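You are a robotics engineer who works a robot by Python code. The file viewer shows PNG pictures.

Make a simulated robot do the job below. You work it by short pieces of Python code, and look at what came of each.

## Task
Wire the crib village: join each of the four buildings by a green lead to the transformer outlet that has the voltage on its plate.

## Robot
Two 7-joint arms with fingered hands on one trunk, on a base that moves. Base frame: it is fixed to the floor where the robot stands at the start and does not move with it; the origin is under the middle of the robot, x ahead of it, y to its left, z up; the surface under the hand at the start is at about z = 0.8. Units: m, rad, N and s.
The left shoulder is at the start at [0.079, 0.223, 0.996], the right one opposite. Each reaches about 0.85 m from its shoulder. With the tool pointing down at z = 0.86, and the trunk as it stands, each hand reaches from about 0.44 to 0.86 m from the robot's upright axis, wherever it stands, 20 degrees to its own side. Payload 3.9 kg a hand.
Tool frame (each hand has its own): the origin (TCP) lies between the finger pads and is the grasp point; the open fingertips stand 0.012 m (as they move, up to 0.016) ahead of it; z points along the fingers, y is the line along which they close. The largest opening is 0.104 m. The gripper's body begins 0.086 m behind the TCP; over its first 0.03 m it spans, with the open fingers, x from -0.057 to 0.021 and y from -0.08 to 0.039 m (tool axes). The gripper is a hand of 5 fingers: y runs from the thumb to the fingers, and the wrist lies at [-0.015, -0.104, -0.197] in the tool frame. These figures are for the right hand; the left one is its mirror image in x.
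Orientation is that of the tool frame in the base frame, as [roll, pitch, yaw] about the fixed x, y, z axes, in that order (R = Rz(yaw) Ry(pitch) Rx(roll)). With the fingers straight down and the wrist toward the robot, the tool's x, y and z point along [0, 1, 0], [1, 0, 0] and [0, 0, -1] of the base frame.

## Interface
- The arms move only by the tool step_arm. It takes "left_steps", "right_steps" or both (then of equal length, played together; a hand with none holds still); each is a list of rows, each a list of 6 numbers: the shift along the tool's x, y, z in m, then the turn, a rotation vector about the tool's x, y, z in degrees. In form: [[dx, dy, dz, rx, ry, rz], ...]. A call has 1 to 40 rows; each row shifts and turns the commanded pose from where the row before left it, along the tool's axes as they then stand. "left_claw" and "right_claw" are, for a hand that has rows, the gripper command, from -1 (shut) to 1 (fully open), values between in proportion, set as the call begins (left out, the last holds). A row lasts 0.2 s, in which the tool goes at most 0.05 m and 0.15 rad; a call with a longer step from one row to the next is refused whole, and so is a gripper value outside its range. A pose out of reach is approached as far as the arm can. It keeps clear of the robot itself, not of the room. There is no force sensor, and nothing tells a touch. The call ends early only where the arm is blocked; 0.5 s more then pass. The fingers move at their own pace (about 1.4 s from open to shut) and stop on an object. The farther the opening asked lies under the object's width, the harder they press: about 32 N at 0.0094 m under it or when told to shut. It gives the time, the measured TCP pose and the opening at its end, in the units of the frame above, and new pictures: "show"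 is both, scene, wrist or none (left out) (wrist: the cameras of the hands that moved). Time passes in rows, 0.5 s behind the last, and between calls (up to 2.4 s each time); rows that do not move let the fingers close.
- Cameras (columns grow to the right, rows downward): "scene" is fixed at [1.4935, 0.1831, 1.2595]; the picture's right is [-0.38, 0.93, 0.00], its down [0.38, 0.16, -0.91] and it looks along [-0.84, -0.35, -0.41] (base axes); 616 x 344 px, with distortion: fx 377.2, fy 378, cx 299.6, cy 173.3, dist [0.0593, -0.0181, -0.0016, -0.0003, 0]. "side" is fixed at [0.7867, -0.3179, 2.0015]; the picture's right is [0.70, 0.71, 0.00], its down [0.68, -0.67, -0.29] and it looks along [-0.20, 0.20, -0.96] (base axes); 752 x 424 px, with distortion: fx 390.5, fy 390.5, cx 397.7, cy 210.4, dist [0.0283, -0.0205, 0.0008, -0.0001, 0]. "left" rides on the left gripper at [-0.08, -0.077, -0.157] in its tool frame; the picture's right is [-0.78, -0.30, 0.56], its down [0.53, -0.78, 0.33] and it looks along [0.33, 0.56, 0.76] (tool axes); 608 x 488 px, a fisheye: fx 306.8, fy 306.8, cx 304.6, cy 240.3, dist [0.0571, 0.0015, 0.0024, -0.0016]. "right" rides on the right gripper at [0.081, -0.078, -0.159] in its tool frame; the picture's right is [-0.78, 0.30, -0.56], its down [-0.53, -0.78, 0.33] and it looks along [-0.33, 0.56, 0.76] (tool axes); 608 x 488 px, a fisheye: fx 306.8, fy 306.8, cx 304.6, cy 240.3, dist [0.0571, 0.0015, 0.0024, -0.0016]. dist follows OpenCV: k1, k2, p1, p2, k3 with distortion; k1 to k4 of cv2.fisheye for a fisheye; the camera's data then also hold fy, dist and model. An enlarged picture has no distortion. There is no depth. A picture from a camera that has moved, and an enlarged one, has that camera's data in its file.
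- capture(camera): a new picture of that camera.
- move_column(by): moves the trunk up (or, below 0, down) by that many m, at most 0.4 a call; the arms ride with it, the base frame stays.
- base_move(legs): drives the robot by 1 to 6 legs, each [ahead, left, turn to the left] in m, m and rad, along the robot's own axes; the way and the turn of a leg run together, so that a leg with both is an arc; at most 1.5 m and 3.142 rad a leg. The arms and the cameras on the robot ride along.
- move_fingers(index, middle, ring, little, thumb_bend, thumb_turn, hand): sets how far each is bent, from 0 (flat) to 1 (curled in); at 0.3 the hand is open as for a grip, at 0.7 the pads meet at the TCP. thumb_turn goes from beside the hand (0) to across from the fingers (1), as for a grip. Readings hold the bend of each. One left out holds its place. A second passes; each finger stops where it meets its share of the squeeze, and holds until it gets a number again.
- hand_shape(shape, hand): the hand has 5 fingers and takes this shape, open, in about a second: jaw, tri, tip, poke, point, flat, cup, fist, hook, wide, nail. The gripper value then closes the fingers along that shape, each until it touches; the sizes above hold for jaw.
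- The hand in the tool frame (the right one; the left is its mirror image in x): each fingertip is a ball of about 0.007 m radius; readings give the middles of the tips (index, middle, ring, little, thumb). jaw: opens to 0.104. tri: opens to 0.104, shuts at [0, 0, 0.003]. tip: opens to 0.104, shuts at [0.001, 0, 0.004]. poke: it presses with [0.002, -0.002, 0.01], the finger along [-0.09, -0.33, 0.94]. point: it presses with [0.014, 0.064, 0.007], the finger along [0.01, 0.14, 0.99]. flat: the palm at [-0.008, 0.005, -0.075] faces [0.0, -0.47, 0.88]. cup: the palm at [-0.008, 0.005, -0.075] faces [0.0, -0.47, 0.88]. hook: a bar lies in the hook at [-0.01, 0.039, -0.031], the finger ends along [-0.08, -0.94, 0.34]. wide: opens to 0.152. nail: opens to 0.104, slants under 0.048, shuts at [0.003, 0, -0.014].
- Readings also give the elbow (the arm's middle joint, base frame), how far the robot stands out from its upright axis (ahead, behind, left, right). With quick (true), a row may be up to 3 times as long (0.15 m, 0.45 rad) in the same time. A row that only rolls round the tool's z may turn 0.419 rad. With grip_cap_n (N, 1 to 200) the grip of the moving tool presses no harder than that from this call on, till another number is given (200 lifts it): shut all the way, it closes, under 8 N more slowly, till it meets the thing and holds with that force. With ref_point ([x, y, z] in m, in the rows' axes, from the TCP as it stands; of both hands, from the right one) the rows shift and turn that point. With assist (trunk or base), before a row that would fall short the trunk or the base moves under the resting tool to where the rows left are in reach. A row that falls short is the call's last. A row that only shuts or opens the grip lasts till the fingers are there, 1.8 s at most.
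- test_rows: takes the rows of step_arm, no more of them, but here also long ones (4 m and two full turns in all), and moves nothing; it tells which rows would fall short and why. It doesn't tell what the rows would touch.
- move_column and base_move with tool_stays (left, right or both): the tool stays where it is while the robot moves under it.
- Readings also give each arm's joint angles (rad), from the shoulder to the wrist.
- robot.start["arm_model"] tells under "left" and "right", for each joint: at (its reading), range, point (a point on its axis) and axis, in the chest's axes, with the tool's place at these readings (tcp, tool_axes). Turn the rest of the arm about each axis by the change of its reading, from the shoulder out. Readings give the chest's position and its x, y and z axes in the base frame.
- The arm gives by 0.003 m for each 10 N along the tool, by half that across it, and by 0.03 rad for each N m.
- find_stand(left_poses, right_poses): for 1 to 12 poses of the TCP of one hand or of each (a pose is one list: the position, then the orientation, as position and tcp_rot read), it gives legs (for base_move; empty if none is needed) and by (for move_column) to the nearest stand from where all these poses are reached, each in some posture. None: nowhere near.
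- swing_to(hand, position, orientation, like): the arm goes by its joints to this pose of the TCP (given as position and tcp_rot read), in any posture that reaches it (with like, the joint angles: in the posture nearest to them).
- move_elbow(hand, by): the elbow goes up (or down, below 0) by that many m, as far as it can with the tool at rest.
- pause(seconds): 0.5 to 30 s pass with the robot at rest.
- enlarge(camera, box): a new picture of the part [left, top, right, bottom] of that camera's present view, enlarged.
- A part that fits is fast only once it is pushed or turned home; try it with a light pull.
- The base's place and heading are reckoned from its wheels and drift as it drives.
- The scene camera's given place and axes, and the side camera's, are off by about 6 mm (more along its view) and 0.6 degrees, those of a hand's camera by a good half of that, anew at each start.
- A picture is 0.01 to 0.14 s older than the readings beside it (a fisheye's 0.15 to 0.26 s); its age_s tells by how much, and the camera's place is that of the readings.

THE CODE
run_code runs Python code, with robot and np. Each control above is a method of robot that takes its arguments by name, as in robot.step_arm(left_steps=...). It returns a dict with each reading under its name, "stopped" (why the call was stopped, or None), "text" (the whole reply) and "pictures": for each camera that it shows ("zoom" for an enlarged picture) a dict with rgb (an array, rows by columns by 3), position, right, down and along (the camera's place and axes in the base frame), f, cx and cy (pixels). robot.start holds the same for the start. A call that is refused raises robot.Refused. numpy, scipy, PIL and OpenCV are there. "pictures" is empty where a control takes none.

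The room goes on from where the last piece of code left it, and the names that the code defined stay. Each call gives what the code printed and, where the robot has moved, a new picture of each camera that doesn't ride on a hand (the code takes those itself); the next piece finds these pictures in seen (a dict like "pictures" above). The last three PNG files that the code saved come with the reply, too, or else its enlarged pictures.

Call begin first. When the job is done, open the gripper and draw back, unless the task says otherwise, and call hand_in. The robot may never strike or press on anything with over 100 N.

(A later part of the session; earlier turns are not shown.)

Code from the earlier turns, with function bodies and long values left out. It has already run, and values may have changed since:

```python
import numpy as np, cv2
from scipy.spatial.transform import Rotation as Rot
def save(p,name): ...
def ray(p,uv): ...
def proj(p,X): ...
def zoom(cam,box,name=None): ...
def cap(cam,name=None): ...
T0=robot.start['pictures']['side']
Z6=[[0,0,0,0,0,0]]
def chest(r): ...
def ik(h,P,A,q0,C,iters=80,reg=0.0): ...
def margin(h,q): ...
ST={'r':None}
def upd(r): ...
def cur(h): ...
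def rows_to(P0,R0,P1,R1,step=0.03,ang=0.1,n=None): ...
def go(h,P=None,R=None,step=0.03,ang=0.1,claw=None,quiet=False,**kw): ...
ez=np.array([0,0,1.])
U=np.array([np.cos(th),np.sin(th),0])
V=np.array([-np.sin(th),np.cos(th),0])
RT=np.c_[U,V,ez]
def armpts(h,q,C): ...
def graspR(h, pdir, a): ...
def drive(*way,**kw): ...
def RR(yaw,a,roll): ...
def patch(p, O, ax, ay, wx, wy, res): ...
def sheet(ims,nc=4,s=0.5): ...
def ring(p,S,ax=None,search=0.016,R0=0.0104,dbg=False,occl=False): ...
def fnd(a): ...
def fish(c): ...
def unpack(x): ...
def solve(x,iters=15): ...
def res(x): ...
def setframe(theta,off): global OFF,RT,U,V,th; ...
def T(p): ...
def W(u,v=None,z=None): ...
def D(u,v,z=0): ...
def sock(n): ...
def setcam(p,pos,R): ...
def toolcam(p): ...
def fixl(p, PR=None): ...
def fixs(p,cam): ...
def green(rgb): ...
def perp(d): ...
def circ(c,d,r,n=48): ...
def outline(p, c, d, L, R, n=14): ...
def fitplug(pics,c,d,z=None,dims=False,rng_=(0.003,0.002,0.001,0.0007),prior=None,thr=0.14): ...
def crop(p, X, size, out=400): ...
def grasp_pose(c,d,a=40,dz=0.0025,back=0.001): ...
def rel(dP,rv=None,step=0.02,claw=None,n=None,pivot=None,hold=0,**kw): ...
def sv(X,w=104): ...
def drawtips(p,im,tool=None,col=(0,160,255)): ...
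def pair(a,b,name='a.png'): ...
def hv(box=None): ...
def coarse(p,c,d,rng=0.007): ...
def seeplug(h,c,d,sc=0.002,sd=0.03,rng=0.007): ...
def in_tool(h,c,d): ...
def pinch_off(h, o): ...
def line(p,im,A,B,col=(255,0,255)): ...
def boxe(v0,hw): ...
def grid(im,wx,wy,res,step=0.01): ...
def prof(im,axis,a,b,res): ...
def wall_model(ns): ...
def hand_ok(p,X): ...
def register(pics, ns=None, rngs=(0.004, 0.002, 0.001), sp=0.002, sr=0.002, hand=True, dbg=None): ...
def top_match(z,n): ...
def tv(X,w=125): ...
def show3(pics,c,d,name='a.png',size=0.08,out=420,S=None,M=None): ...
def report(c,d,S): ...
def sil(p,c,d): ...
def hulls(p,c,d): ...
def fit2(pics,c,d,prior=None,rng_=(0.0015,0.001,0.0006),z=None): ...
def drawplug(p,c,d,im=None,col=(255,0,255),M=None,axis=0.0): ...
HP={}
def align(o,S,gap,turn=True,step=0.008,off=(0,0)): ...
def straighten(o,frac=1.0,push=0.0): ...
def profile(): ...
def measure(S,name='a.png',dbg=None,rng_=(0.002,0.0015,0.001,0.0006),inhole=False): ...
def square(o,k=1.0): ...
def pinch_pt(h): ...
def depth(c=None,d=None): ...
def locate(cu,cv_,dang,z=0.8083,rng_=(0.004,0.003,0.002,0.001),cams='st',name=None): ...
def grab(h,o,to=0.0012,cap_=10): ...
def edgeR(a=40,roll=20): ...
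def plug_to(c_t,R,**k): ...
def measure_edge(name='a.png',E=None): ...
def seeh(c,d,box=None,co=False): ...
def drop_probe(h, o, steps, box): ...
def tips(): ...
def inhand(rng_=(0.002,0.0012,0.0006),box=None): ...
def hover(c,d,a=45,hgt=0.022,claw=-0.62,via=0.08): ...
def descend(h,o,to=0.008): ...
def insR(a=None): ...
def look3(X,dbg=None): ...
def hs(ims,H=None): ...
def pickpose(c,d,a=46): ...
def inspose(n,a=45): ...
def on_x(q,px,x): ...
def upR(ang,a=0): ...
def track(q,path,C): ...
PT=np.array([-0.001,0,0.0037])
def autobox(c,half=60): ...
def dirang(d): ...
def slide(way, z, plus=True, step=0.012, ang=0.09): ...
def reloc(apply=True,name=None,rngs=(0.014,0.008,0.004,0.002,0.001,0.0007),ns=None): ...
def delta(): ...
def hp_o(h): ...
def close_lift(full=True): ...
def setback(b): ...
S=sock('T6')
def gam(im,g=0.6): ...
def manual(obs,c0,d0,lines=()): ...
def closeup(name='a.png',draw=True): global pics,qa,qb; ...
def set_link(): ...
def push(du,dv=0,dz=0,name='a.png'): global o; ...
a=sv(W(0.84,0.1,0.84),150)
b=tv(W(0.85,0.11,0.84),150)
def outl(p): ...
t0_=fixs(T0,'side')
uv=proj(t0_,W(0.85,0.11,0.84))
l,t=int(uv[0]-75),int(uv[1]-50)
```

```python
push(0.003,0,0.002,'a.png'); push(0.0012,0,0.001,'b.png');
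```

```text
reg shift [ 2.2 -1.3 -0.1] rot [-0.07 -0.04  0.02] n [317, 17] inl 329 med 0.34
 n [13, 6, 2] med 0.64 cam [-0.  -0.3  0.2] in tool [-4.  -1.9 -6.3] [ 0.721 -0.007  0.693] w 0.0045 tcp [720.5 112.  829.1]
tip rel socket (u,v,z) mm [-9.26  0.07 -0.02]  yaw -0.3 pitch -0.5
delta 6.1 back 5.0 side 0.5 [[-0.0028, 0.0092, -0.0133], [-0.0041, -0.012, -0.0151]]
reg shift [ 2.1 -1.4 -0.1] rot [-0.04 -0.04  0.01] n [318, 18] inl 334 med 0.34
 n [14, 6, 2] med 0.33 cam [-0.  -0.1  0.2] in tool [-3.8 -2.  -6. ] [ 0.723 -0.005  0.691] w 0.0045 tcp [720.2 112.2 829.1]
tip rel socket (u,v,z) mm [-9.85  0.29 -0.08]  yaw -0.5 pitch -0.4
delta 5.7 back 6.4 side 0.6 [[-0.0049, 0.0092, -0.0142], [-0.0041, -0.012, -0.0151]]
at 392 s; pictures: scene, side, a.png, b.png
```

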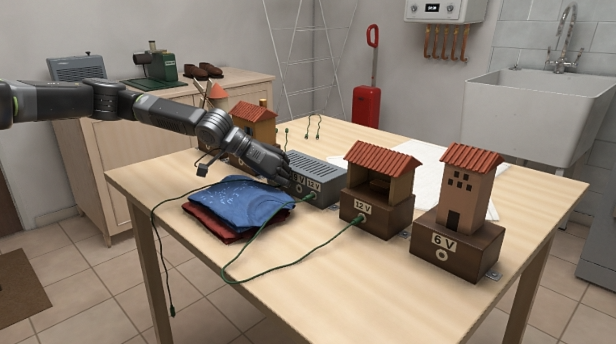

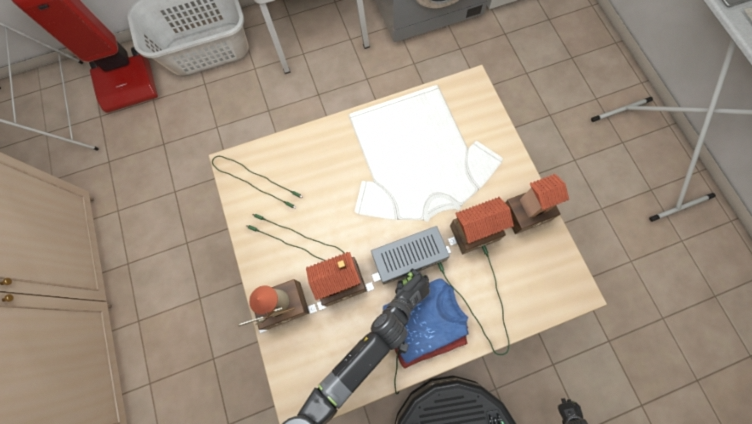

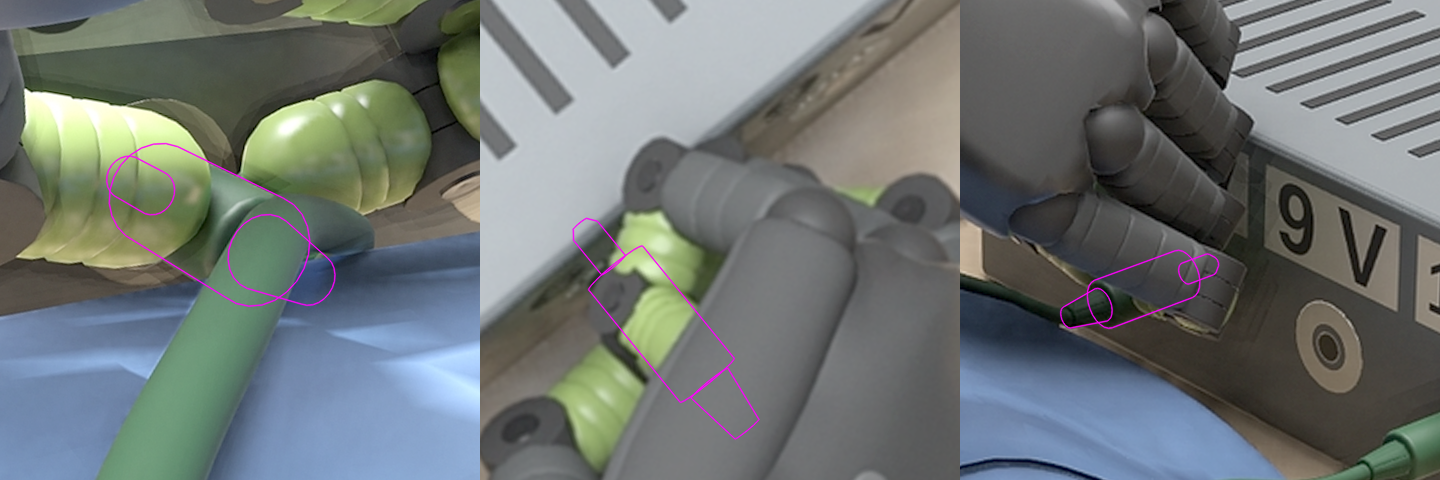

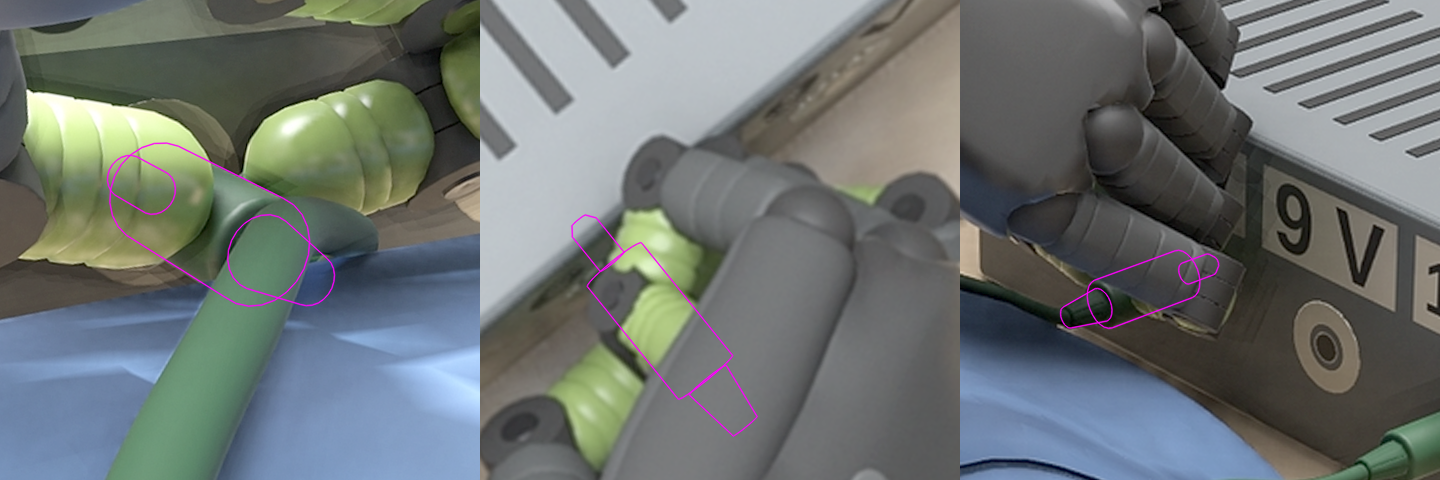

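```python
def finish(back=0.0065,pull=0.0025,dz=0.0,dv=0.001,claw=-0.66):
    rel(U*back+V*dv+ez*dz,step=0.001,hold=1); measure(S,inhole=True,name=None)
    rel(U*pull,step=0.001,hold=1); measure(S,inhole=True,name=None); print(np.array(ST['r']['left_fingertips'])[[0,4]].tolist())
    rel(-U*0.002,step=0.001,hold=0)
    r=upd(robot.step_arm(left_steps=Z6,left_claw=claw)); print('open',r['left_grip_width'])
    rel(U*0.005+ez*0.012,step=0.004); rel(U*0.010+ez*0.03,step=0.01); rel(U*0.05+ez*0.05,step=0.02,hold=1)
    pics=[sv(S+U*0.02),tv(S+U*0.02)]
    o=fit2(pics,S+U*0.0125,-U,rng_=(0.002,0.001,0.0006)); print(o['n']); report(o['c'],o['d'],S)
    save(hs([sv(S+ez*0.01+U*0.04,140),tv(S+U*0.08,180)],424),'b.png')
finish(dz=0.002)
```

```text
reg shift [ 1.7 -1.5  0.1] rot [-0.06 -0.03  0.01] n [316, 15] inl 327 med 0.32
 n [14, 6, 3] med 0.48 cam [-0.  -0.4  0.1] in tool [-3.9 -1.9 -6. ] [0.707 0.014 0.707] w 0.0037 tcp [720.7 111.6 829.5]
tip rel socket (u,v,z) mm [-9.35  0.22 -0.25]  yaw -1.4 pitch -1.5
reg shift [ 1.7 -1.3  0. ] rot [-0.07 -0.04  0.04] n [332, 15] inl 342 med 0.34
 n [17, 7, 5] med 0.45 cam [-0.  -0.4  0.1] in tool [-3.1 -1.7 -5.5] [0.698 0.028 0.715] w 0.0042 tcp [721.7 111.4 829.6]
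tip rel socket (u,v,z) mm [-9.26  0.46 -0.28]  yaw -2.1 pitch -2.2
[[-0.0032, 0.0087, -0.0134], [-0.0004, -0.0111, -0.0153]]
open 0.0189
[25, 44]
tip rel socket (u,v,z) mm [-9.23  0.15 -0.53]  yaw -1.1 pitch -4.2
at 401 s; pictures: scene, side, b.png
```

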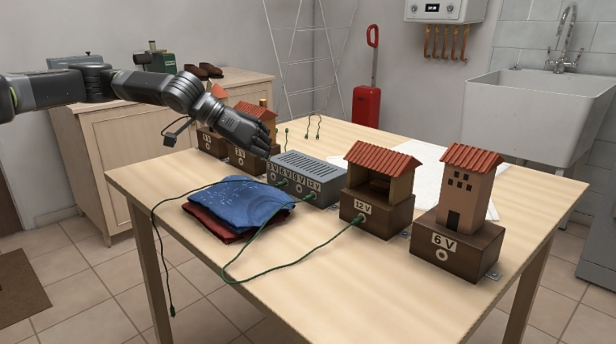

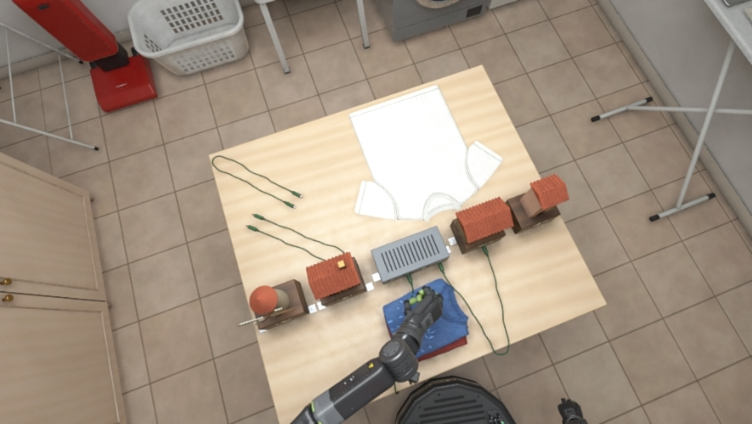

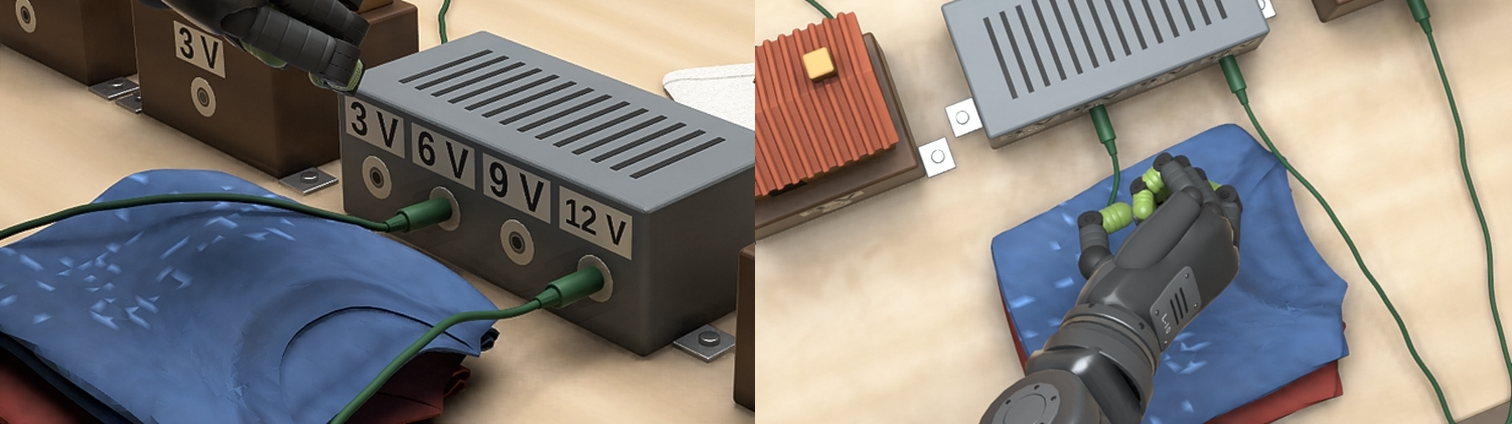

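```python
go('left',W(0.85,0.14,0.96),graspR('left',-U,45))
drive((1.39,0.41),(180,),tool_stays='left')
print(T(cur('left')[0]),ST['r']['left_joint angles'])
reloc(name='a.png'); reloc(apply=False)
p=zoom('scene',[120,230,240,344],'b.png')
```

```text
left at [ 0.8163 -0.2238  0.9592] err [ 1.6219 -0.198  -0.8   ] ang [-0.03  0.11  0.06] w 0.0189 q [1.646, 0.724, -1.454, 2.135, 0.822, -1.025, -0.037]
base [  1.3892   0.4065 180.458 ] [0.551, 0.411, 0.6, 0.471]
[0.8519 0.1375 0.9585] [1.613, 1.279, -1.429, 1.916, 1.822, -0.696, -1.328]
reg shift [-1.1  0.1  3.7] rot [-0.08 -0.62 -0.12] n [539] inl 534 med 0.34
frame -21.96 [-0.0263 -0.0358  0.    ] base [  1.3903   0.4051 180.2715]
reg shift [-0.9  0.2  3.5] rot [-0.08 -0.59  0.06] n [545] inl 539 med 0.33
at 411 s; pictures: scene, side, a.png, b.png
```

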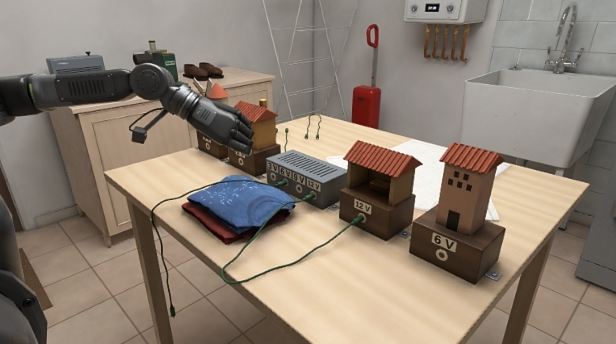

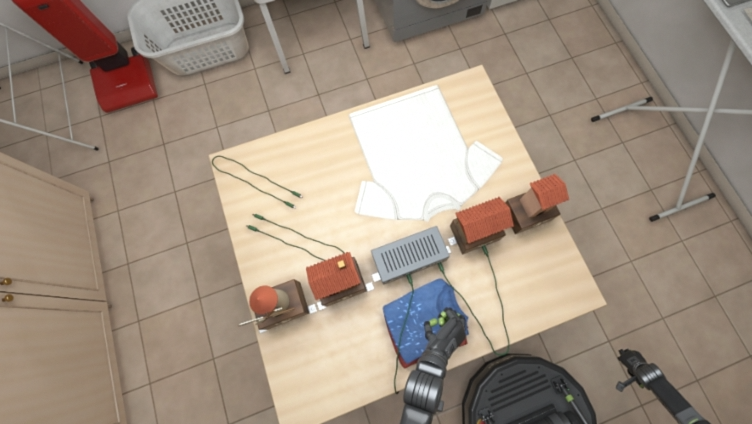

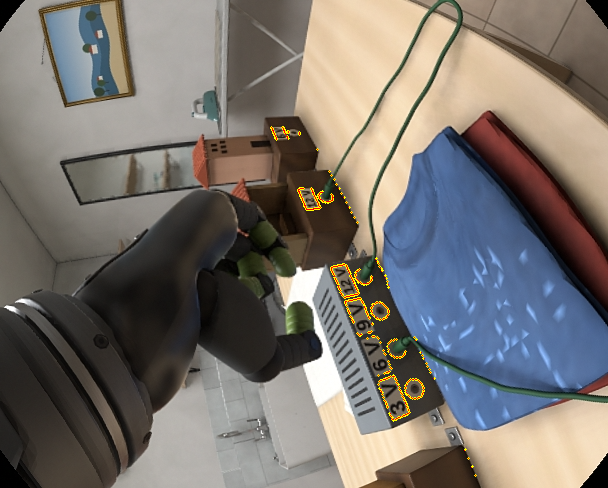

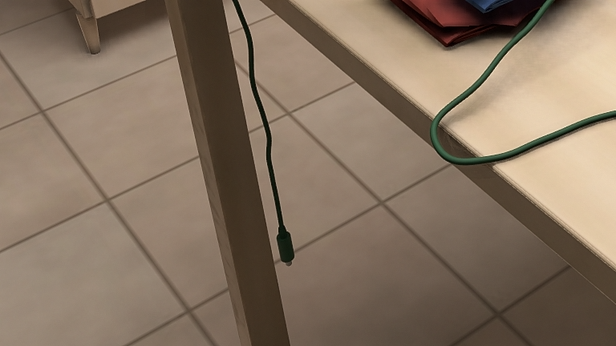

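```python
pz=fixs(p,'scene'); r_=ray(pz,np.array([285,246.])).ravel()
for uu in (1.0,1.02,1.04,1.06):
    t_=(uu-T(pz['position'])[0])/(r_@U); print(T(pz['position']+t_*r_))
def hangR(dn_deg,a=45,pdir=-ez):
    dn=D(np.cos(np.radians(dn_deg)),np.sin(np.radians(dn_deg))); dn=dn-pdir*(dn@pdir); dn/=np.linalg.norm(dn); ar=np.radians(a)
    z=pdir*np.sin(ar)+dn*np.cos(ar); x=pdir*np.cos(ar)-dn*np.sin(ar); return np.c_[x,np.cross(z,x),z]
R45=graspR('left',-U,45)
def rollR(deg): return R45@Rot.from_euler('z',np.radians(deg)).as_matrix()
dt=np.array([0.7071,0,0.7071])
for dg in (0,90,-90,180): print(dg,((rollR(dg)@dt)@RT).round(2))
print(np.abs(rollR(180)-hangR(180)).max())
```

```text
[ 1.     -0.0516  0.4823]
[1.02   0.0055 0.5364]
[1.04   0.0626 0.5904]
[1.06   0.1196 0.6445]
0 [-1.  0. -0.]
90 [-0.5   0.71 -0.5 ]
-90 [-0.5  -0.71 -0.5 ]
180 [ 0.  0. -1.]
1.6653345369377348e-16
at 411 s; pictures: none, as the robot has not moved
```

```python
Cn=chest(ST['r']); print(T(Cn[0]))
path=[((0.80,0.535,0.88),0),((0.86,0.42,0.95),20),((0.92,0.25,0.99),60),((0.98,0.08,0.97),100),((1.05,-0.06,0.90),140),((1.09,-0.08,0.80),170),((1.09,-0.04,0.68),180),((1.07,-0.01,0.58),180),((1.02,0.0,0.53),180)]
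def simpath(q,path,C,n=4):
    out=[]; Pp,ap=W(*path[0][0]),path[0][1]
    for pos,a_ in path:
        for f in np.linspace(0,1,n+1)[1:]:
            q,e=ik('left',Pp+(W(*pos)-Pp)*f,rollR(ap+(a_-ap)*f),q,C,60)
        Pp,ap=W(*pos),a_; out.append(q); print(pos,a_,q.round(2),'e %.4f m %.2f'%(e,margin('left',q).min()),T(armpts('left',q,C)[1:3]).round(2).tolist())
    return out
qs_=simpath(np.array(ST['r']['left_joint angles']),path,Cn)
```

```text
[1.3861 0.4035 1.0958]
(0.8, 0.535, 0.88) 0 [ 1.53  0.16 -1.56  1.47  0.8  -0.73 -0.26] e 0.0000 m 0.56 [[1.03, 0.14, 1.04], [0.93, 0.43, 1.03]]
(0.86, 0.42, 0.95) 20 [ 1.79  0.5  -1.59  1.84  1.3  -0.87 -0.7 ] e 0.0000 m 0.68 [[1.05, 0.04, 1.12], [0.96, 0.33, 1.12]]
(0.92, 0.25, 0.99) 60 [ 2.    0.85 -1.6   1.99  1.79 -1.31 -1.59] e 0.0000 m 0.52 [[1.13, -0.06, 1.16], [0.99, 0.21, 1.2]]
(0.98, 0.08, 0.97) 100 [ 2.07  1.23 -1.69  2.2   1.64 -1.7  -2.32] e 0.0000 m 0.31 [[1.23, -0.12, 1.14], [1.05, 0.11, 1.18]]
(1.05, -0.06, 0.9) 140 [ 0.76  1.85 -0.83  2.46  1.01 -1.41 -3.  ] e 0.0000 m 0.00 [[1.39, -0.14, 1.16], [1.15, 0.03, 1.08]]
(1.09, -0.08, 0.8) 170 [ 0.46  1.82 -1.28  2.47  0.02 -1.3  -2.87] e 0.0001 m 0.04 [[1.37, -0.14, 1.15], [1.23, 0.03, 0.94]]
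(1.09, -0.04, 0.68) 180 [ 0.34  1.39 -1.41  2.2  -0.34 -1.49 -2.89] e 0.0000 m 0.11 [[1.33, -0.14, 1.01], [1.24, 0.06, 0.81]]
(1.07, -0.01, 0.58) 180 [ 0.33  1.08 -1.43  1.85 -0.4  -1.45 -2.87] e 0.0000 m 0.13 [[1.31, -0.1, 0.92], [1.22, 0.09, 0.71]]
(1.02, 0.0, 0.53) 180 [ 0.4   0.9  -1.41  1.57 -0.37 -1.34 -2.91] e 0.0000 m 0.10 [[1.29, -0.07, 0.88], [1.17, 0.1, 0.66]]
at 411 s; pictures: none, as the robot has not moved
```

```python
def slerp(Ra,Rb,f): return Ra@Rot.from_rotvec(Rot.from_matrix(Ra.T@Rb).as_rotvec()*f).as_matrix()
def simpath(q,path,C,n=4):
    out=[]; Pp,Rp=W(*path[0][0]),path[0][1]
    for pos,R in path:
        for f in np.linspace(0,1,n+1)[1:]:
            q,e=ik('left',Pp+(W(*pos)-Pp)*f,slerp(Rp,R,f),q,C,60)
        Pp,Rp=W(*pos),R; out.append(q); print(pos,((R@dt)@RT).round(2),q.round(2),'e %.4f m %.2f'%(e,margin('left',q).min()),T(armpts('left',q,C)[1:3]).round(2).tolist())
    return out
for dn in (150,130):
    Rh=hangR(dn); f_=lambda f:slerp(R45,Rh,f)
    path=[((0.80,0.535,0.88),R45),((0.86,0.42,0.95),f_(0.1)),((0.92,0.25,0.99),f_(0.3)),((0.98,0.08,0.97),f_(0.55)),((1.05,-0.04,0.90),f_(0.75)),((1.08,-0.05,0.80),f_(0.9)),((1.08,-0.04,0.68),Rh),((1.06,-0.02,0.58),Rh),((1.02,0.0,0.53),Rh)]
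    print(dn); qs_=simpath(np.array(ST['r']['left_joint angles']),path,Cn)
```

```text
150
(0.8, 0.535, 0.88) [-1.  0. -0.] [ 1.53  0.16 -1.56  1.47  0.8  -0.73 -0.26] e 0.0000 m 0.56 [[1.03, 0.14, 1.04], [0.93, 0.43, 1.03]]
(0.86, 0.42, 0.95) [-0.98 -0.19 -0.07] [ 1.51  0.55 -1.39  2.    0.7  -0.93  0.08] e 0.0000 m 0.51 [[1.07, 0.02, 1.04], [1.0, 0.31, 1.09]]
(0.92, 0.25, 0.99) [-0.83 -0.47 -0.3 ] [ 1.33  1.16 -1.12  2.41  0.67 -0.88  0.55] e 0.0001 m 0.10 [[1.21, -0.12, 1.05], [1.09, 0.16, 1.1]]
(0.98, 0.08, 0.97) [-0.51 -0.57 -0.65] [ 1.12  1.88 -1.2   2.5   0.19 -0.44  1.56] e 0.0000 m 0.01 [[1.42, -0.14, 1.14], [1.17, 0.02, 1.07]]
(1.05, -0.04, 0.9) [-0.23 -0.41 -0.88] [ 1.49  2.19 -1.84  2.37 -0.12 -0.23  2.07] e 0.0001 m 0.14 [[1.52, -0.1, 1.12], [1.25, -0.06, 1.0]]
(1.08, -0.05, 0.8) [-0.07 -0.19 -0.98] [ 1.84  2.25 -2.36  2.3  -0.21 -0.38  2.23] e 0.0000 m 0.21 [[1.54, -0.08, 1.05], [1.27, -0.05, 0.92]]
(1.08, -0.04, 0.68) [-0.  0. -1.] [ 1.68  1.84 -2.57  2.15 -0.52 -0.67  3.  ] e 0.0398 m 0.00 [[1.43, -0.14, 1.07], [1.25, -0.03, 0.85]]
(1.06, -0.02, 0.58) [-0.  0. -1.] [ 1.59  1.52 -2.57  2.04 -0.3  -0.77  3.  ] e 0.1113 m 0.00 [[1.32, -0.15, 1.07], [1.2, -0.02, 0.83]]
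(1.02, 0.0, 0.53) [-0.  0. -1.] [-0.24  0.79 -0.44  1.52 -0.91 -0.51  2.96] e 0.0000 m 0.04 [[1.42, -0.05, 0.86], [1.2, 0.02, 0.66]]
130
(0.8, 0.535, 0.88) [-1.  0. -0.] [ 1.53  0.16 -1.56  1.47  0.8  -0.73 -0.26] e 0.0000 m 0.56 [[1.03, 0.14, 1.04], [0.93, 0.43, 1.03]]
(0.86, 0.42, 0.95) [-0.98 -0.16 -0.09] [ 1.54  0.55 -1.4   1.98  0.78 -0.91  0.03] e 0.0000 m 0.53 [[1.06, 0.02, 1.05], [1.0, 0.31, 1.09]]
(0.92, 0.25, 0.99) [-0.85 -0.4  -0.34] [ 1.43  1.17 -1.17  2.34  0.92 -0.82  0.35] e 0.0001 m 0.17 [[1.21, -0.12, 1.06], [1.07, 0.15, 1.12]]
(0.98, 0.08, 0.97) [-0.55 -0.49 -0.68] [ 1.21  1.86 -1.19  2.37  1.19 -0.29  0.56] e 0.0000 m 0.15 [[1.42, -0.14, 1.13], [1.15, -0.01, 1.09]]
(1.05, -0.04, 0.9) [-0.27 -0.36 -0.89] [ 0.63  2.18 -1.3   2.2   1.28  0.39  0.81] e 0.0000 m 0.32 [[1.43, -0.1, 1.24], [1.23, -0.11, 1.02]]
(1.08, -0.05, 0.8) [-0.09 -0.16 -0.98] [ 0.71  1.98 -1.63  2.12  1.61  0.48  0.63] e 0.0000 m 0.39 [[1.41, -0.13, 1.18], [1.26, -0.11, 0.92]]
(1.08, -0.04, 0.68) [-0.  0. -1.] [ 0.67  1.63 -1.79  1.9   1.84  0.66  0.61] e 0.0000 m 0.61 [[1.36, -0.15, 1.09], [1.26, -0.09, 0.81]]
(1.06, -0.02, 0.58) [-0.  0. -1.] [ 0.62  1.31 -1.83  1.6   1.87  0.76  0.63] e 0.0000 m 0.73 [[1.31, -0.13, 1.0], [1.24, -0.07, 0.71]]
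(1.02, 0.0, 0.53) [-0.  0. -1.] [ 0.62  1.11 -1.82  1.38  1.91  0.73  0.66] e 0.0000 m 0.75 [[1.28, -0.11, 0.95], [1.2, -0.05, 0.66]]
at 411 s; pictures: none, as the robot has not moved
```

```python
Rh=hangR(192); f_=lambda f:slerp(R45,Rh,f)
path=[((0.80,0.535,0.88),R45),((0.86,0.42,0.95),f_(0.1)),((0.94,0.25,0.97),f_(0.2)),((1.03,0.08,0.92),f_(0.35)),((1.07,0.02,0.80),f_(0.5)),((1.08,0.0,0.68),f_(0.7)),((1.08,0.0,0.58),f_(0.95)),((1.07,0.01,0.55),Rh),((1.02,0.0,0.53),Rh)]
qs_=simpath(np.array(ST['r']['left_joint angles']),path,Cn)
def rows_path(path,step=0.04,ang=0.12):
    P0,R0=cur('left'); rows=[]; ends=[]
    for pos,R in path:
        rows+=rows_to(P0,R0,W(*pos),R,step,ang); P0,R0=W(*pos),R; ends.append(len(rows))
    return rows,ends
rows,ends=rows_path(path[3:],0.05,0.15); print(len(rows),ends); print(robot.test_rows(left_steps=rows)['text'])
```

```text
(0.8, 0.535, 0.88) [-1.  0. -0.] [ 1.53  0.16 -1.56  1.47  0.8  -0.73 -0.26] e 0.0000 m 0.56 [[1.03, 0.14, 1.04], [0.93, 0.43, 1.03]]
(0.86, 0.42, 0.95) [-0.98  0.21 -0.04] [ 1.77  0.5  -1.58  1.84  1.28 -0.87 -0.65] e 0.0000 m 0.67 [[1.05, 0.04, 1.12], [0.96, 0.33, 1.12]]
(0.94, 0.25, 0.97) [-0.91  0.39 -0.13] [ 1.88  1.01 -1.55  2.15  1.69 -1.07 -1.2 ] e 0.0000 m 0.36 [[1.16, -0.09, 1.13], [1.02, 0.17, 1.16]]
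(1.03, 0.08, 0.92) [-0.75  0.58 -0.31] [ 1.87  1.52 -1.59  2.3   1.78 -1.39 -1.93] e 0.0000 m 0.22 [[1.32, -0.15, 1.1], [1.09, 0.05, 1.13]]
(1.07, 0.02, 0.8) [-0.53  0.65 -0.53] [ 1.64  1.61 -1.82  2.36  1.3  -1.32 -2.26] e 0.0000 m 0.16 [[1.34, -0.15, 1.08], [1.12, 0.04, 1.02]]
(1.08, 0.0, 0.68) [-0.25  0.53 -0.81] [ 1.35  1.31 -2.09  2.24  0.63 -1.34 -2.23] e 0.0000 m 0.28 [[1.26, -0.13, 1.05], [1.14, 0.09, 0.88]]
(1.08, 0.0, 0.58) [-0.02  0.1  -0.99] [ 1.09  0.86 -2.34  1.88  0.19 -1.61 -2.27] e 0.0000 m 0.23 [[1.17, -0.06, 0.95], [1.19, 0.13, 0.72]]
(1.07, 0.01, 0.55) [-0. -0. -1.] [ 1.02  0.73 -2.36  1.72  0.17 -1.64 -2.31] e 0.0000 m 0.20 [[1.16, -0.03, 0.92], [1.2, 0.14, 0.68]]
(1.02, 0.0, 0.53) [-0. -0. -1.] [ 1.04  0.68 -2.33  1.54  0.22 -1.49 -2.38] e 0.0000 m 0.23 [[1.15, -0.02, 0.92], [1.15, 0.13, 0.66]]
22 [7, 10, 14, 19, 20, 22]
every row is in reach
left fingertips at the last pose, as now bent (base frame): [[0.924, -0.436, 0.543], [0.959, -0.421, 0.559], [0.976, -0.42, 0.552], [0.989, -0.422, 0.549], [0.931, -0.402, 0.543]]
at 411 s; pictures: scene, side
```

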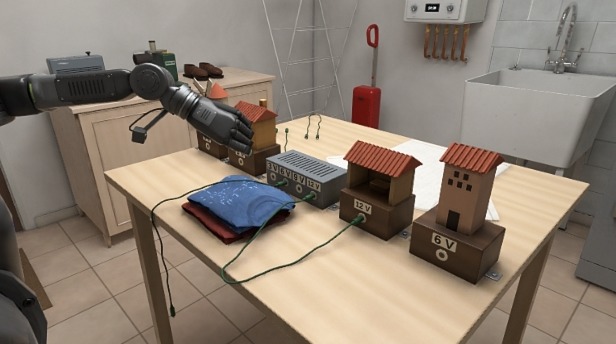

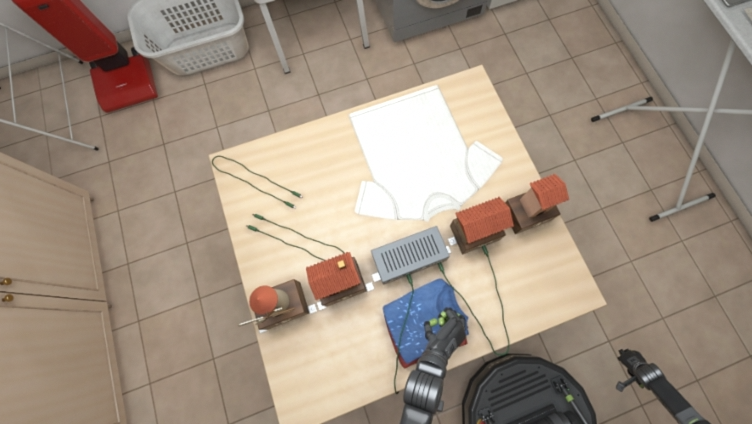

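```python
r=upd(robot.hand_shape(shape='tip',hand='left'))
def follow(path,step=0.03,ang=0.1,claw=None):
    for pos,R in path:
        r=go('left',W(*pos),R,step=step,ang=ang,claw=claw,quiet=True); P1,R1=cur('left'); e=np.linalg.norm(P1-W(*pos))
        print(pos,'err %.1f'%(e*1000),r['left_joint angles'],'elbow',T(r['left_elbow']).round(2),'w',r['left_grip_width'])
        if r['stopped'] or e>0.01: print(r['text']); return False
    return True
follow([((1.05,0.06,0.95),f_(0.35)),((1.11,0.0,0.82),f_(0.5)),((1.11,0.0,0.68),f_(0.7)),((1.11,0.01,0.58),f_(0.95)),((1.10,0.01,0.55),Rh)],claw=-0.35)
save(cap('left'),'a.png')
```

```text
(1.05, 0.06, 0.95) err 1.3 [1.676, 1.611, -1.276, 2.297, 1.887, -1.494, -1.998] elbow [ 1.34 -0.15  1.1 ] w 0.0349
(1.11, 0.0, 0.82) err 1.2 [1.417, 1.81, -1.566, 2.449, 1.358, -1.306, -2.381] elbow [ 1.4  -0.14  1.1 ] w 0.0349
(1.11, 0.0, 0.68) err 1.0 [1.105, 1.384, -1.904, 2.302, 0.538, -1.365, -2.225] elbow [ 1.29 -0.14  1.05] w 0.0349
(1.11, 0.01, 0.58) err 1.5 [0.916, 0.916, -2.192, 1.92, 0.084, -1.684, -2.307] elbow [ 1.2  -0.07  0.94] w 0.0349
(1.1, 0.01, 0.55) err 0.9 [0.873, 0.808, -2.227, 1.758, 0.049, -1.691, -2.356] elbow [ 1.19 -0.05  0.91] w 0.0349
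at 422 s; pictures: scene, side, a.png
```

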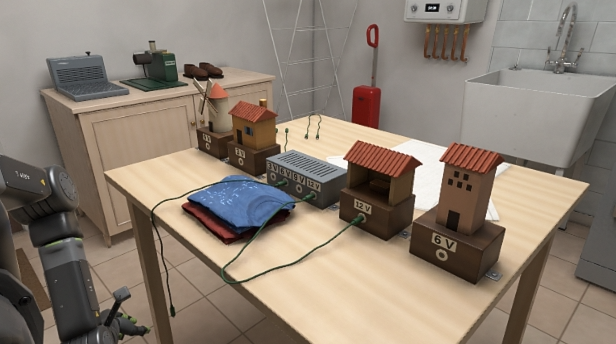

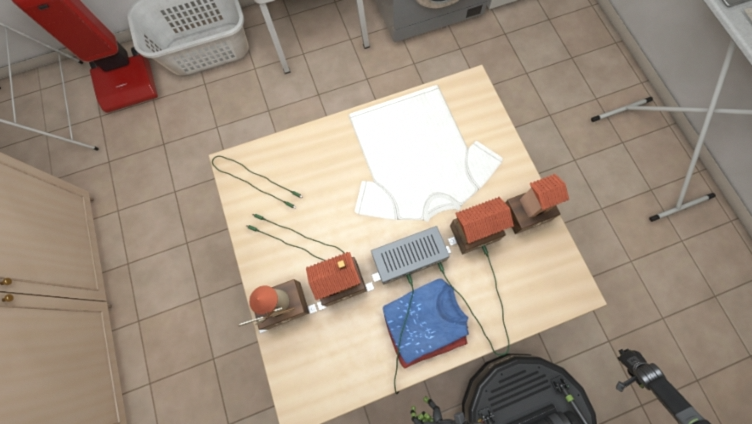

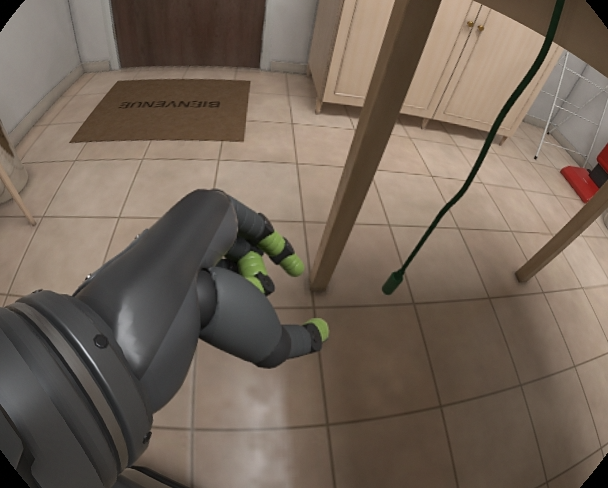

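```python
def tri(obs):
    A=np.zeros((3,3)); b=np.zeros(3)
    for p,px in obs:
        w=ray(p,np.array(px,float)).ravel(); w/=np.linalg.norm(w); M=np.eye(3)-np.outer(w,w); A+=M; b+=M@p['position']
    X=np.linalg.solve(A,b); print('tri',T(X),[np.round(proj(p,X)-px,1) for p,px in obs]); return X
pf=fixl(cap('left')); X=tri([(pf,(391,284)),(pz,(285,246))])
h=hv(autobox(X,50)); ps=sv(X)
o=fit2([h,ps],X,-ez,rng_=(0.003,0.002,0.001,0.0007),free=0.002); print(T(o['c']),(o['d']@RT).round(3),o['n'],o['med'],(o['sh']@RT*1000).round(1))
ims=[]
for p_ in (o['pics'][0],ps):
    q=crop(p_,o['c'],0.09,450); q['rgb']=gam(q['rgb']); ims.append(drawplug(q,o['c'],o['d']))
save(np.hstack(ims),'a.png')
```

```text
tri [ 1.0134 -0.0152  0.516 ] [array([ 0.9, -0.7]), array([-0.5,  1.1])]
[ 1.008  -0.0287  0.503 ] [-0.01  -0.036 -0.999] [41, 45] 0.15003081861795659 [ 3.7 -4.3  3. ]
at 422 s; pictures: a.png
```

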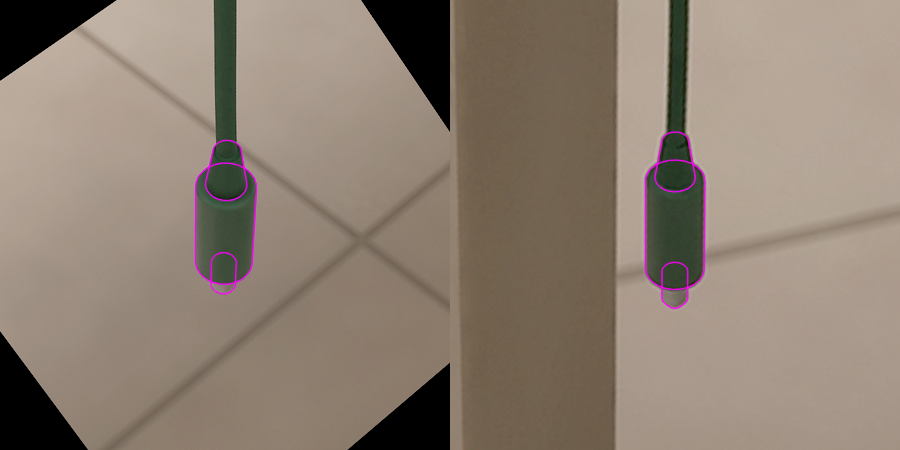

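```python
cH=W(1.011,-0.022,0.51); dH=o['d'].copy(); Rh=hangR(192,45,dH); dn=D(np.cos(np.radians(192)),np.sin(np.radians(192)))
Pg=cH-dH*0.003-Rh@PT
go('left',Pg-dn*0.035,Rh,step=0.015); upd(robot.pause(seconds=1))
def see2(c,d,name='a.png'):
    h=hv(autobox(c,55)); ps=sv(c)
    c1,_=coarse(h,c,d,0.012); oh=fit2([h],c1,d,prior=lambda cc,dd:np.r_[(cc-c1)/0.01,(dd-d)/0.03],rng_=(0.003,0.002,0.001,0.0007))
    c2,_=coarse(ps,c,d,0.012); os_=fit2([ps],c2,d,prior=lambda cc,dd:np.r_[(cc-c2)/0.01,(dd-d)/0.03],rng_=(0.003,0.002,0.001))
    print('hand only',T(oh['c']),oh['n'],'tool',(in_tool(h,oh['c'],oh['d'])[0]*1000).round(1),in_tool(h,oh['c'],oh['d'])[1].round(3))
    X=tri([(h,proj(h,oh['c'])),(ps,proj(ps,os_['c']))]); print('tool',(in_tool(h,X,d)[0]*1000).round(1))
    q=crop(ps,c,0.13,480); q['rgb']=gam(q['rgb'])
    save(hs([drawtips(h,drawplug(h,oh['c'],oh['d'])),drawtips(q,drawplug(q,os_['c'],os_['d']),tool=h['tool'])],480),name); return h,oh,X
h,oh,X=see2(cH,dH)
```

```text
left at [ 0.9421 -0.4411  0.5151] err [ 1.1404 -0.2669  0.2516] ang [0.08 0.03 0.21] w 0.0349 q [0.866, 0.731, -2.194, 1.485, 0.084, -1.52, -2.4]
hand only [ 1.0056 -0.0247  0.5011] [42] tool [-22.7   0.5  42.4] [0.698 0.006 0.716]
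tri [ 1.012  -0.0164  0.5149] [array([-2.4,  0.9]), array([ 0.5, -0.7])]
tool [-27.2  -5.9  26.9]
at 424 s; pictures: scene, side, a.png
```

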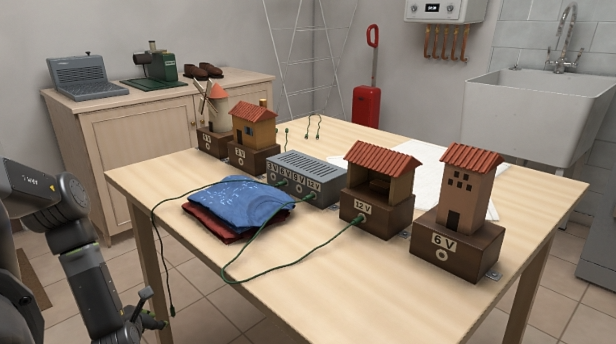

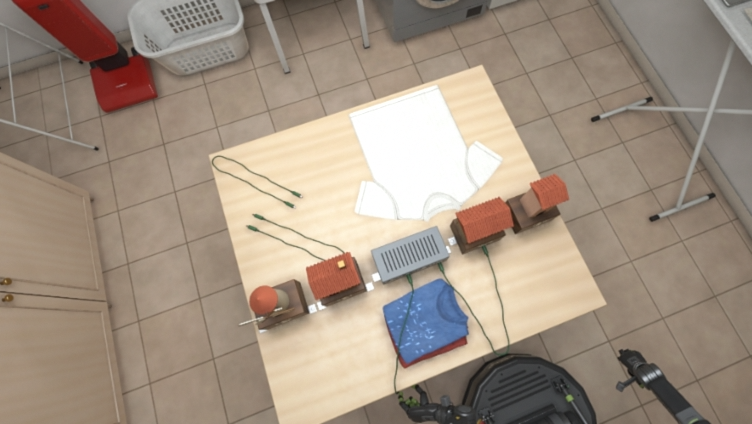

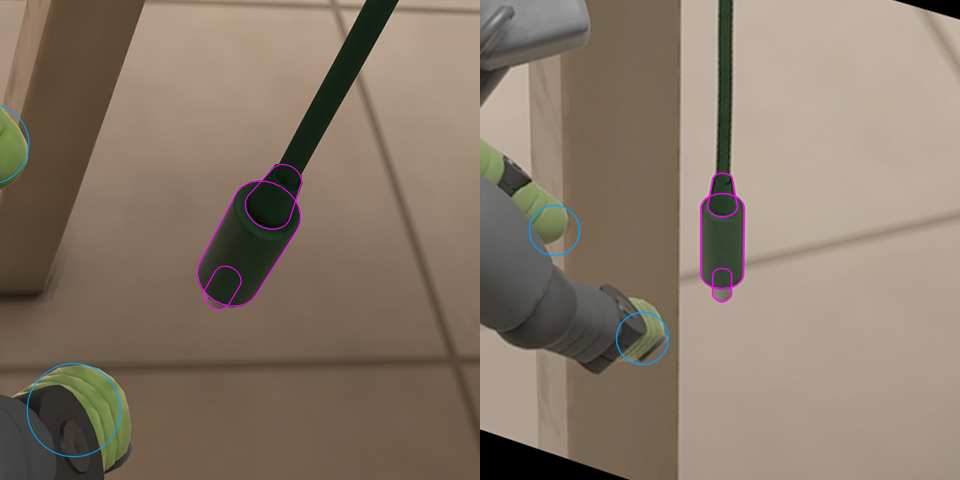

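```python
est=np.array([-0.024,-0.001,0.038]); Pt,Rt=h['tool']; cH=Pt+Rt@est
rel(Rt@(est-PT-dt*0.003-np.array([0,-0.001,0])),step=0.008,hold=3)
h,oh,X=see2(cH,dH)
q=crop(sv(cH),cH,0.09,480)
```

```text
hand only [ 1.0037 -0.0256  0.5003] [26] tool [ 3.1  0.6 10. ] [ 0.702 -0.006  0.712]
tri [ 1.0086 -0.0197  0.5118] [array([-19.8,  -4.2]), array([ 5.6, -2.2])]
tool [-1.  -3.8 -2.5]
at 427 s; pictures: scene, side, a.png
```

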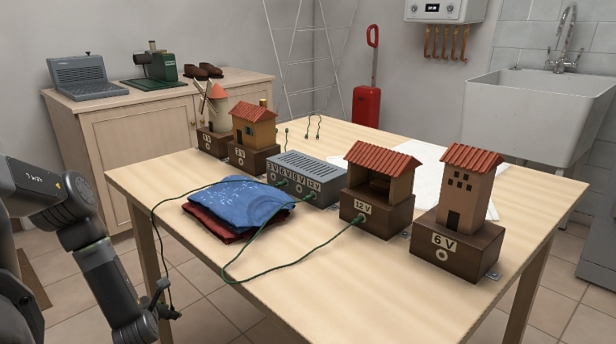

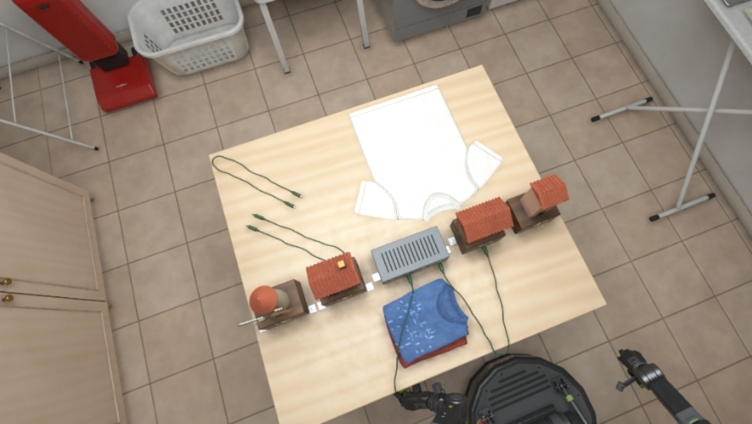

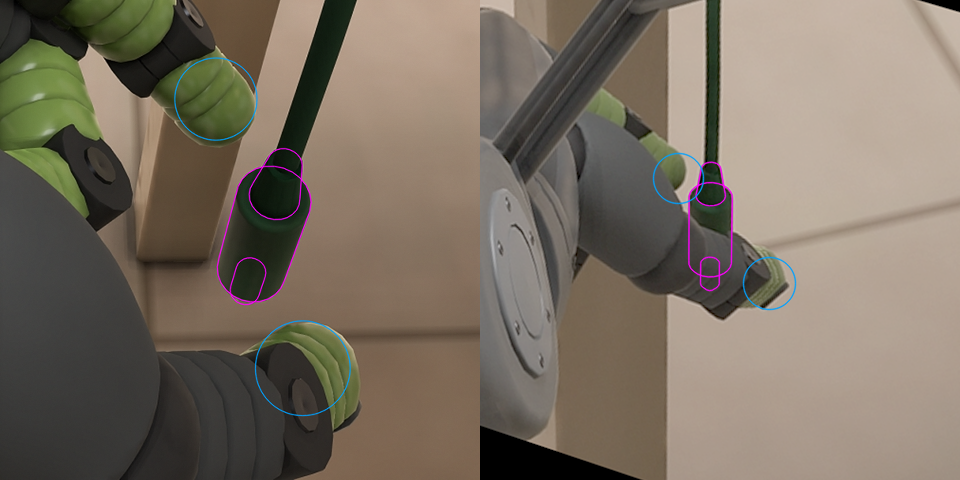

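```python
r=upd(robot.step_arm(left_steps=Z6,left_claw=-1,grip_cap_n=6)); r=upd(robot.pause(seconds=1.0)); print('closed',r['left_grip_width'],np.array(r['left_fingertips'])[[0,4]].tolist())
HP['c'],HP['d']=PT+dt*0.003+np.array([0,-0.001,0]),dt.copy()
HB=[255,230,375,350]; h,o=inhand(); print(delta())
ps=sv(cH); q=crop(ps,cH,0.1,480); q['rgb']=gam(q['rgb'])
save(hs([drawtips(h,drawplug(h,o['c'],o['d'],M=o['M'][0])),q],480),'a.png')
```

```text
closed 0.0074 [[-0.001, 0.0113, 0.0035], [0.0, -0.0108, 0.0032]]
in hand [ 3.5 -0.  11.5] [0.7   0.007 0.714] a 46 delta 2.9 sep 22.1 [16] w 0.0074
delta 2.9 back 8.6 side 0.3
at 430 s; pictures: scene, side, a.png
```

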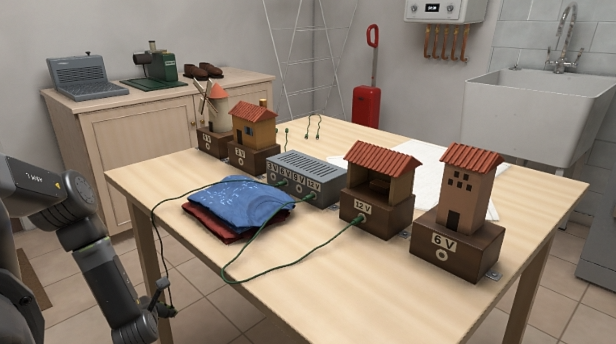

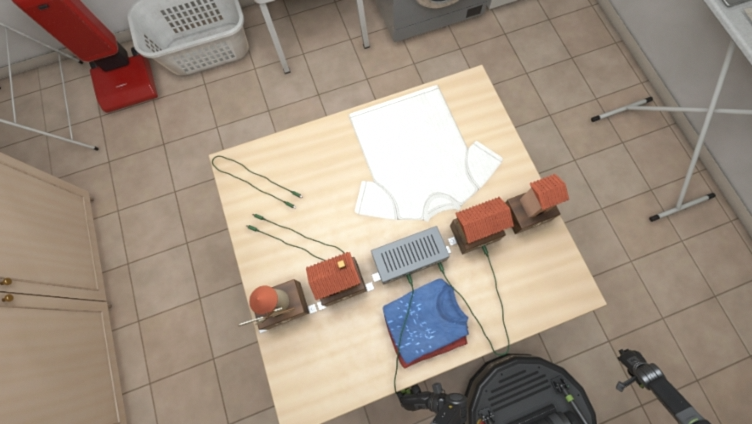

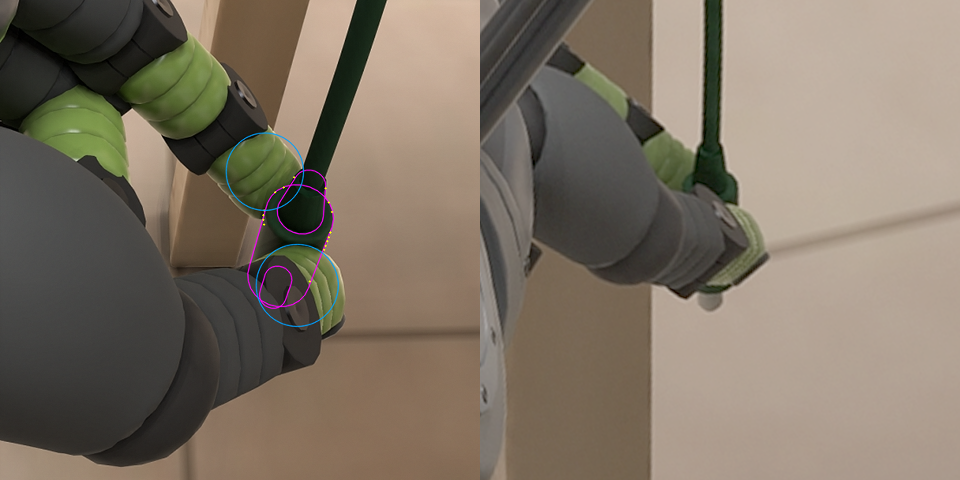

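```python
r=upd(robot.step_arm(left_steps=Z6,left_claw=-0.58))
rel(dn*0.003-ez*0.003,step=0.002,hold=4)
r=upd(robot.step_arm(left_steps=Z6,left_claw=-1,grip_cap_n=6)); r=upd(robot.pause(seconds=1.0)); print('closed',r['left_grip_width'],np.array(r['left_fingertips'])[[0,4]].tolist())
HP['c'],HP['d']=PT+dt*0.003+np.array([0,-0.001,0]),dt.copy()
h,o=inhand(); print(delta())
ps=sv(cH); q=crop(ps,cH,0.1,480); q['rgb']=gam(q['rgb'])
save(hs([drawtips(h,drawplug(h,o['c'],o['d'],M=o['M'][0])),q],480),'a.png')
```

```text
closed 0.0075 [[-0.0006, 0.0089, 0.0042], [-0.0001, -0.0129, 0.0026]]
in hand [ 1.7 -1.8  8.9] [ 0.705 -0.01   0.709] a 45 delta 2.5 sep 21.9 [16] w 0.0075
delta 2.5 back 5.3 side -0.2
at 435 s; pictures: scene, side, a.png
```

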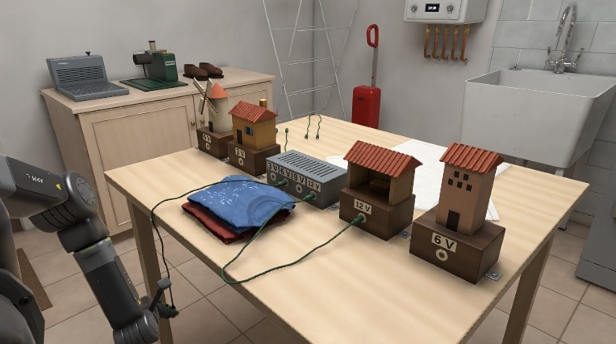

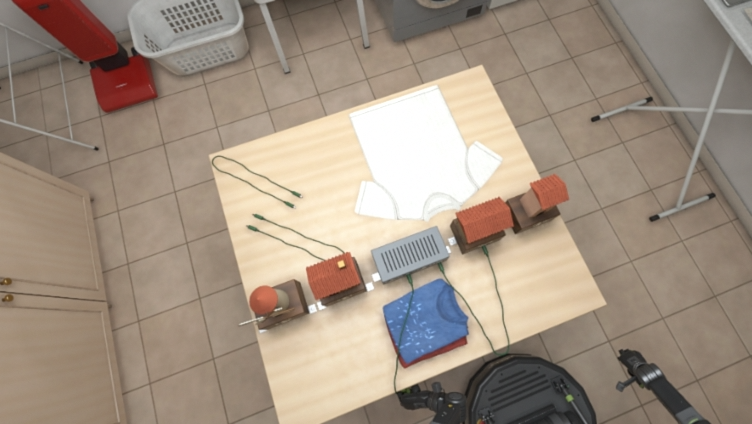

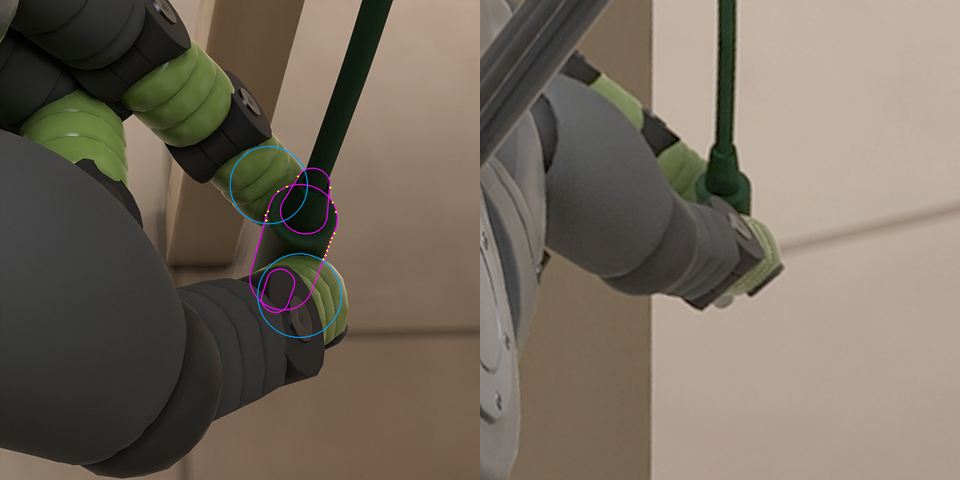

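```python
r=upd(robot.step_arm(left_steps=Z6,left_claw=-0.58))
rel(dn*0.003,step=0.002,hold=6)
h,o=inhand(); print('open',delta()); im0=drawtips(h,drawplug(h,o['c'],o['d'],M=o['M'][0]))
r=upd(robot.step_arm(left_steps=Z6,left_claw=-1,grip_cap_n=6)); r=upd(robot.pause(seconds=1.0)); print('closed',r['left_grip_width'],np.array(r['left_fingertips'])[[0,4]].tolist())
HP['c'],HP['d']=PT+dt*0.004+np.array([0,-0.001,0]),dt.copy()
h,o=inhand(); print(delta())
ps=sv(cH); q=crop(ps,cH,0.1,480); q['rgb']=gam(q['rgb'])
save(hs([im0,drawtips(h,drawplug(h,o['c'],o['d'],M=o['M'][0])),q],480),'a.png')
```

```text
in hand [ 2.6 -0.   8.2] [0.647 0.015 0.762] a 50 delta 1.3 sep 37.4 [12] w 0.0207
open delta 1.3 back 5.8 side -0.5
closed 0.0052 [[-0.0025, 0.0093, 0.0044], [-0.0001, -0.0137, 0.0039]]
in hand [ 3.4 -2.   6.6] [ 0.698 -0.013  0.716] a 46 delta -1.7 sep 23.1 [15] w 0.0052
delta -1.7 back 5.1 side -0.2
at 441 s; pictures: scene, side, a.png
```

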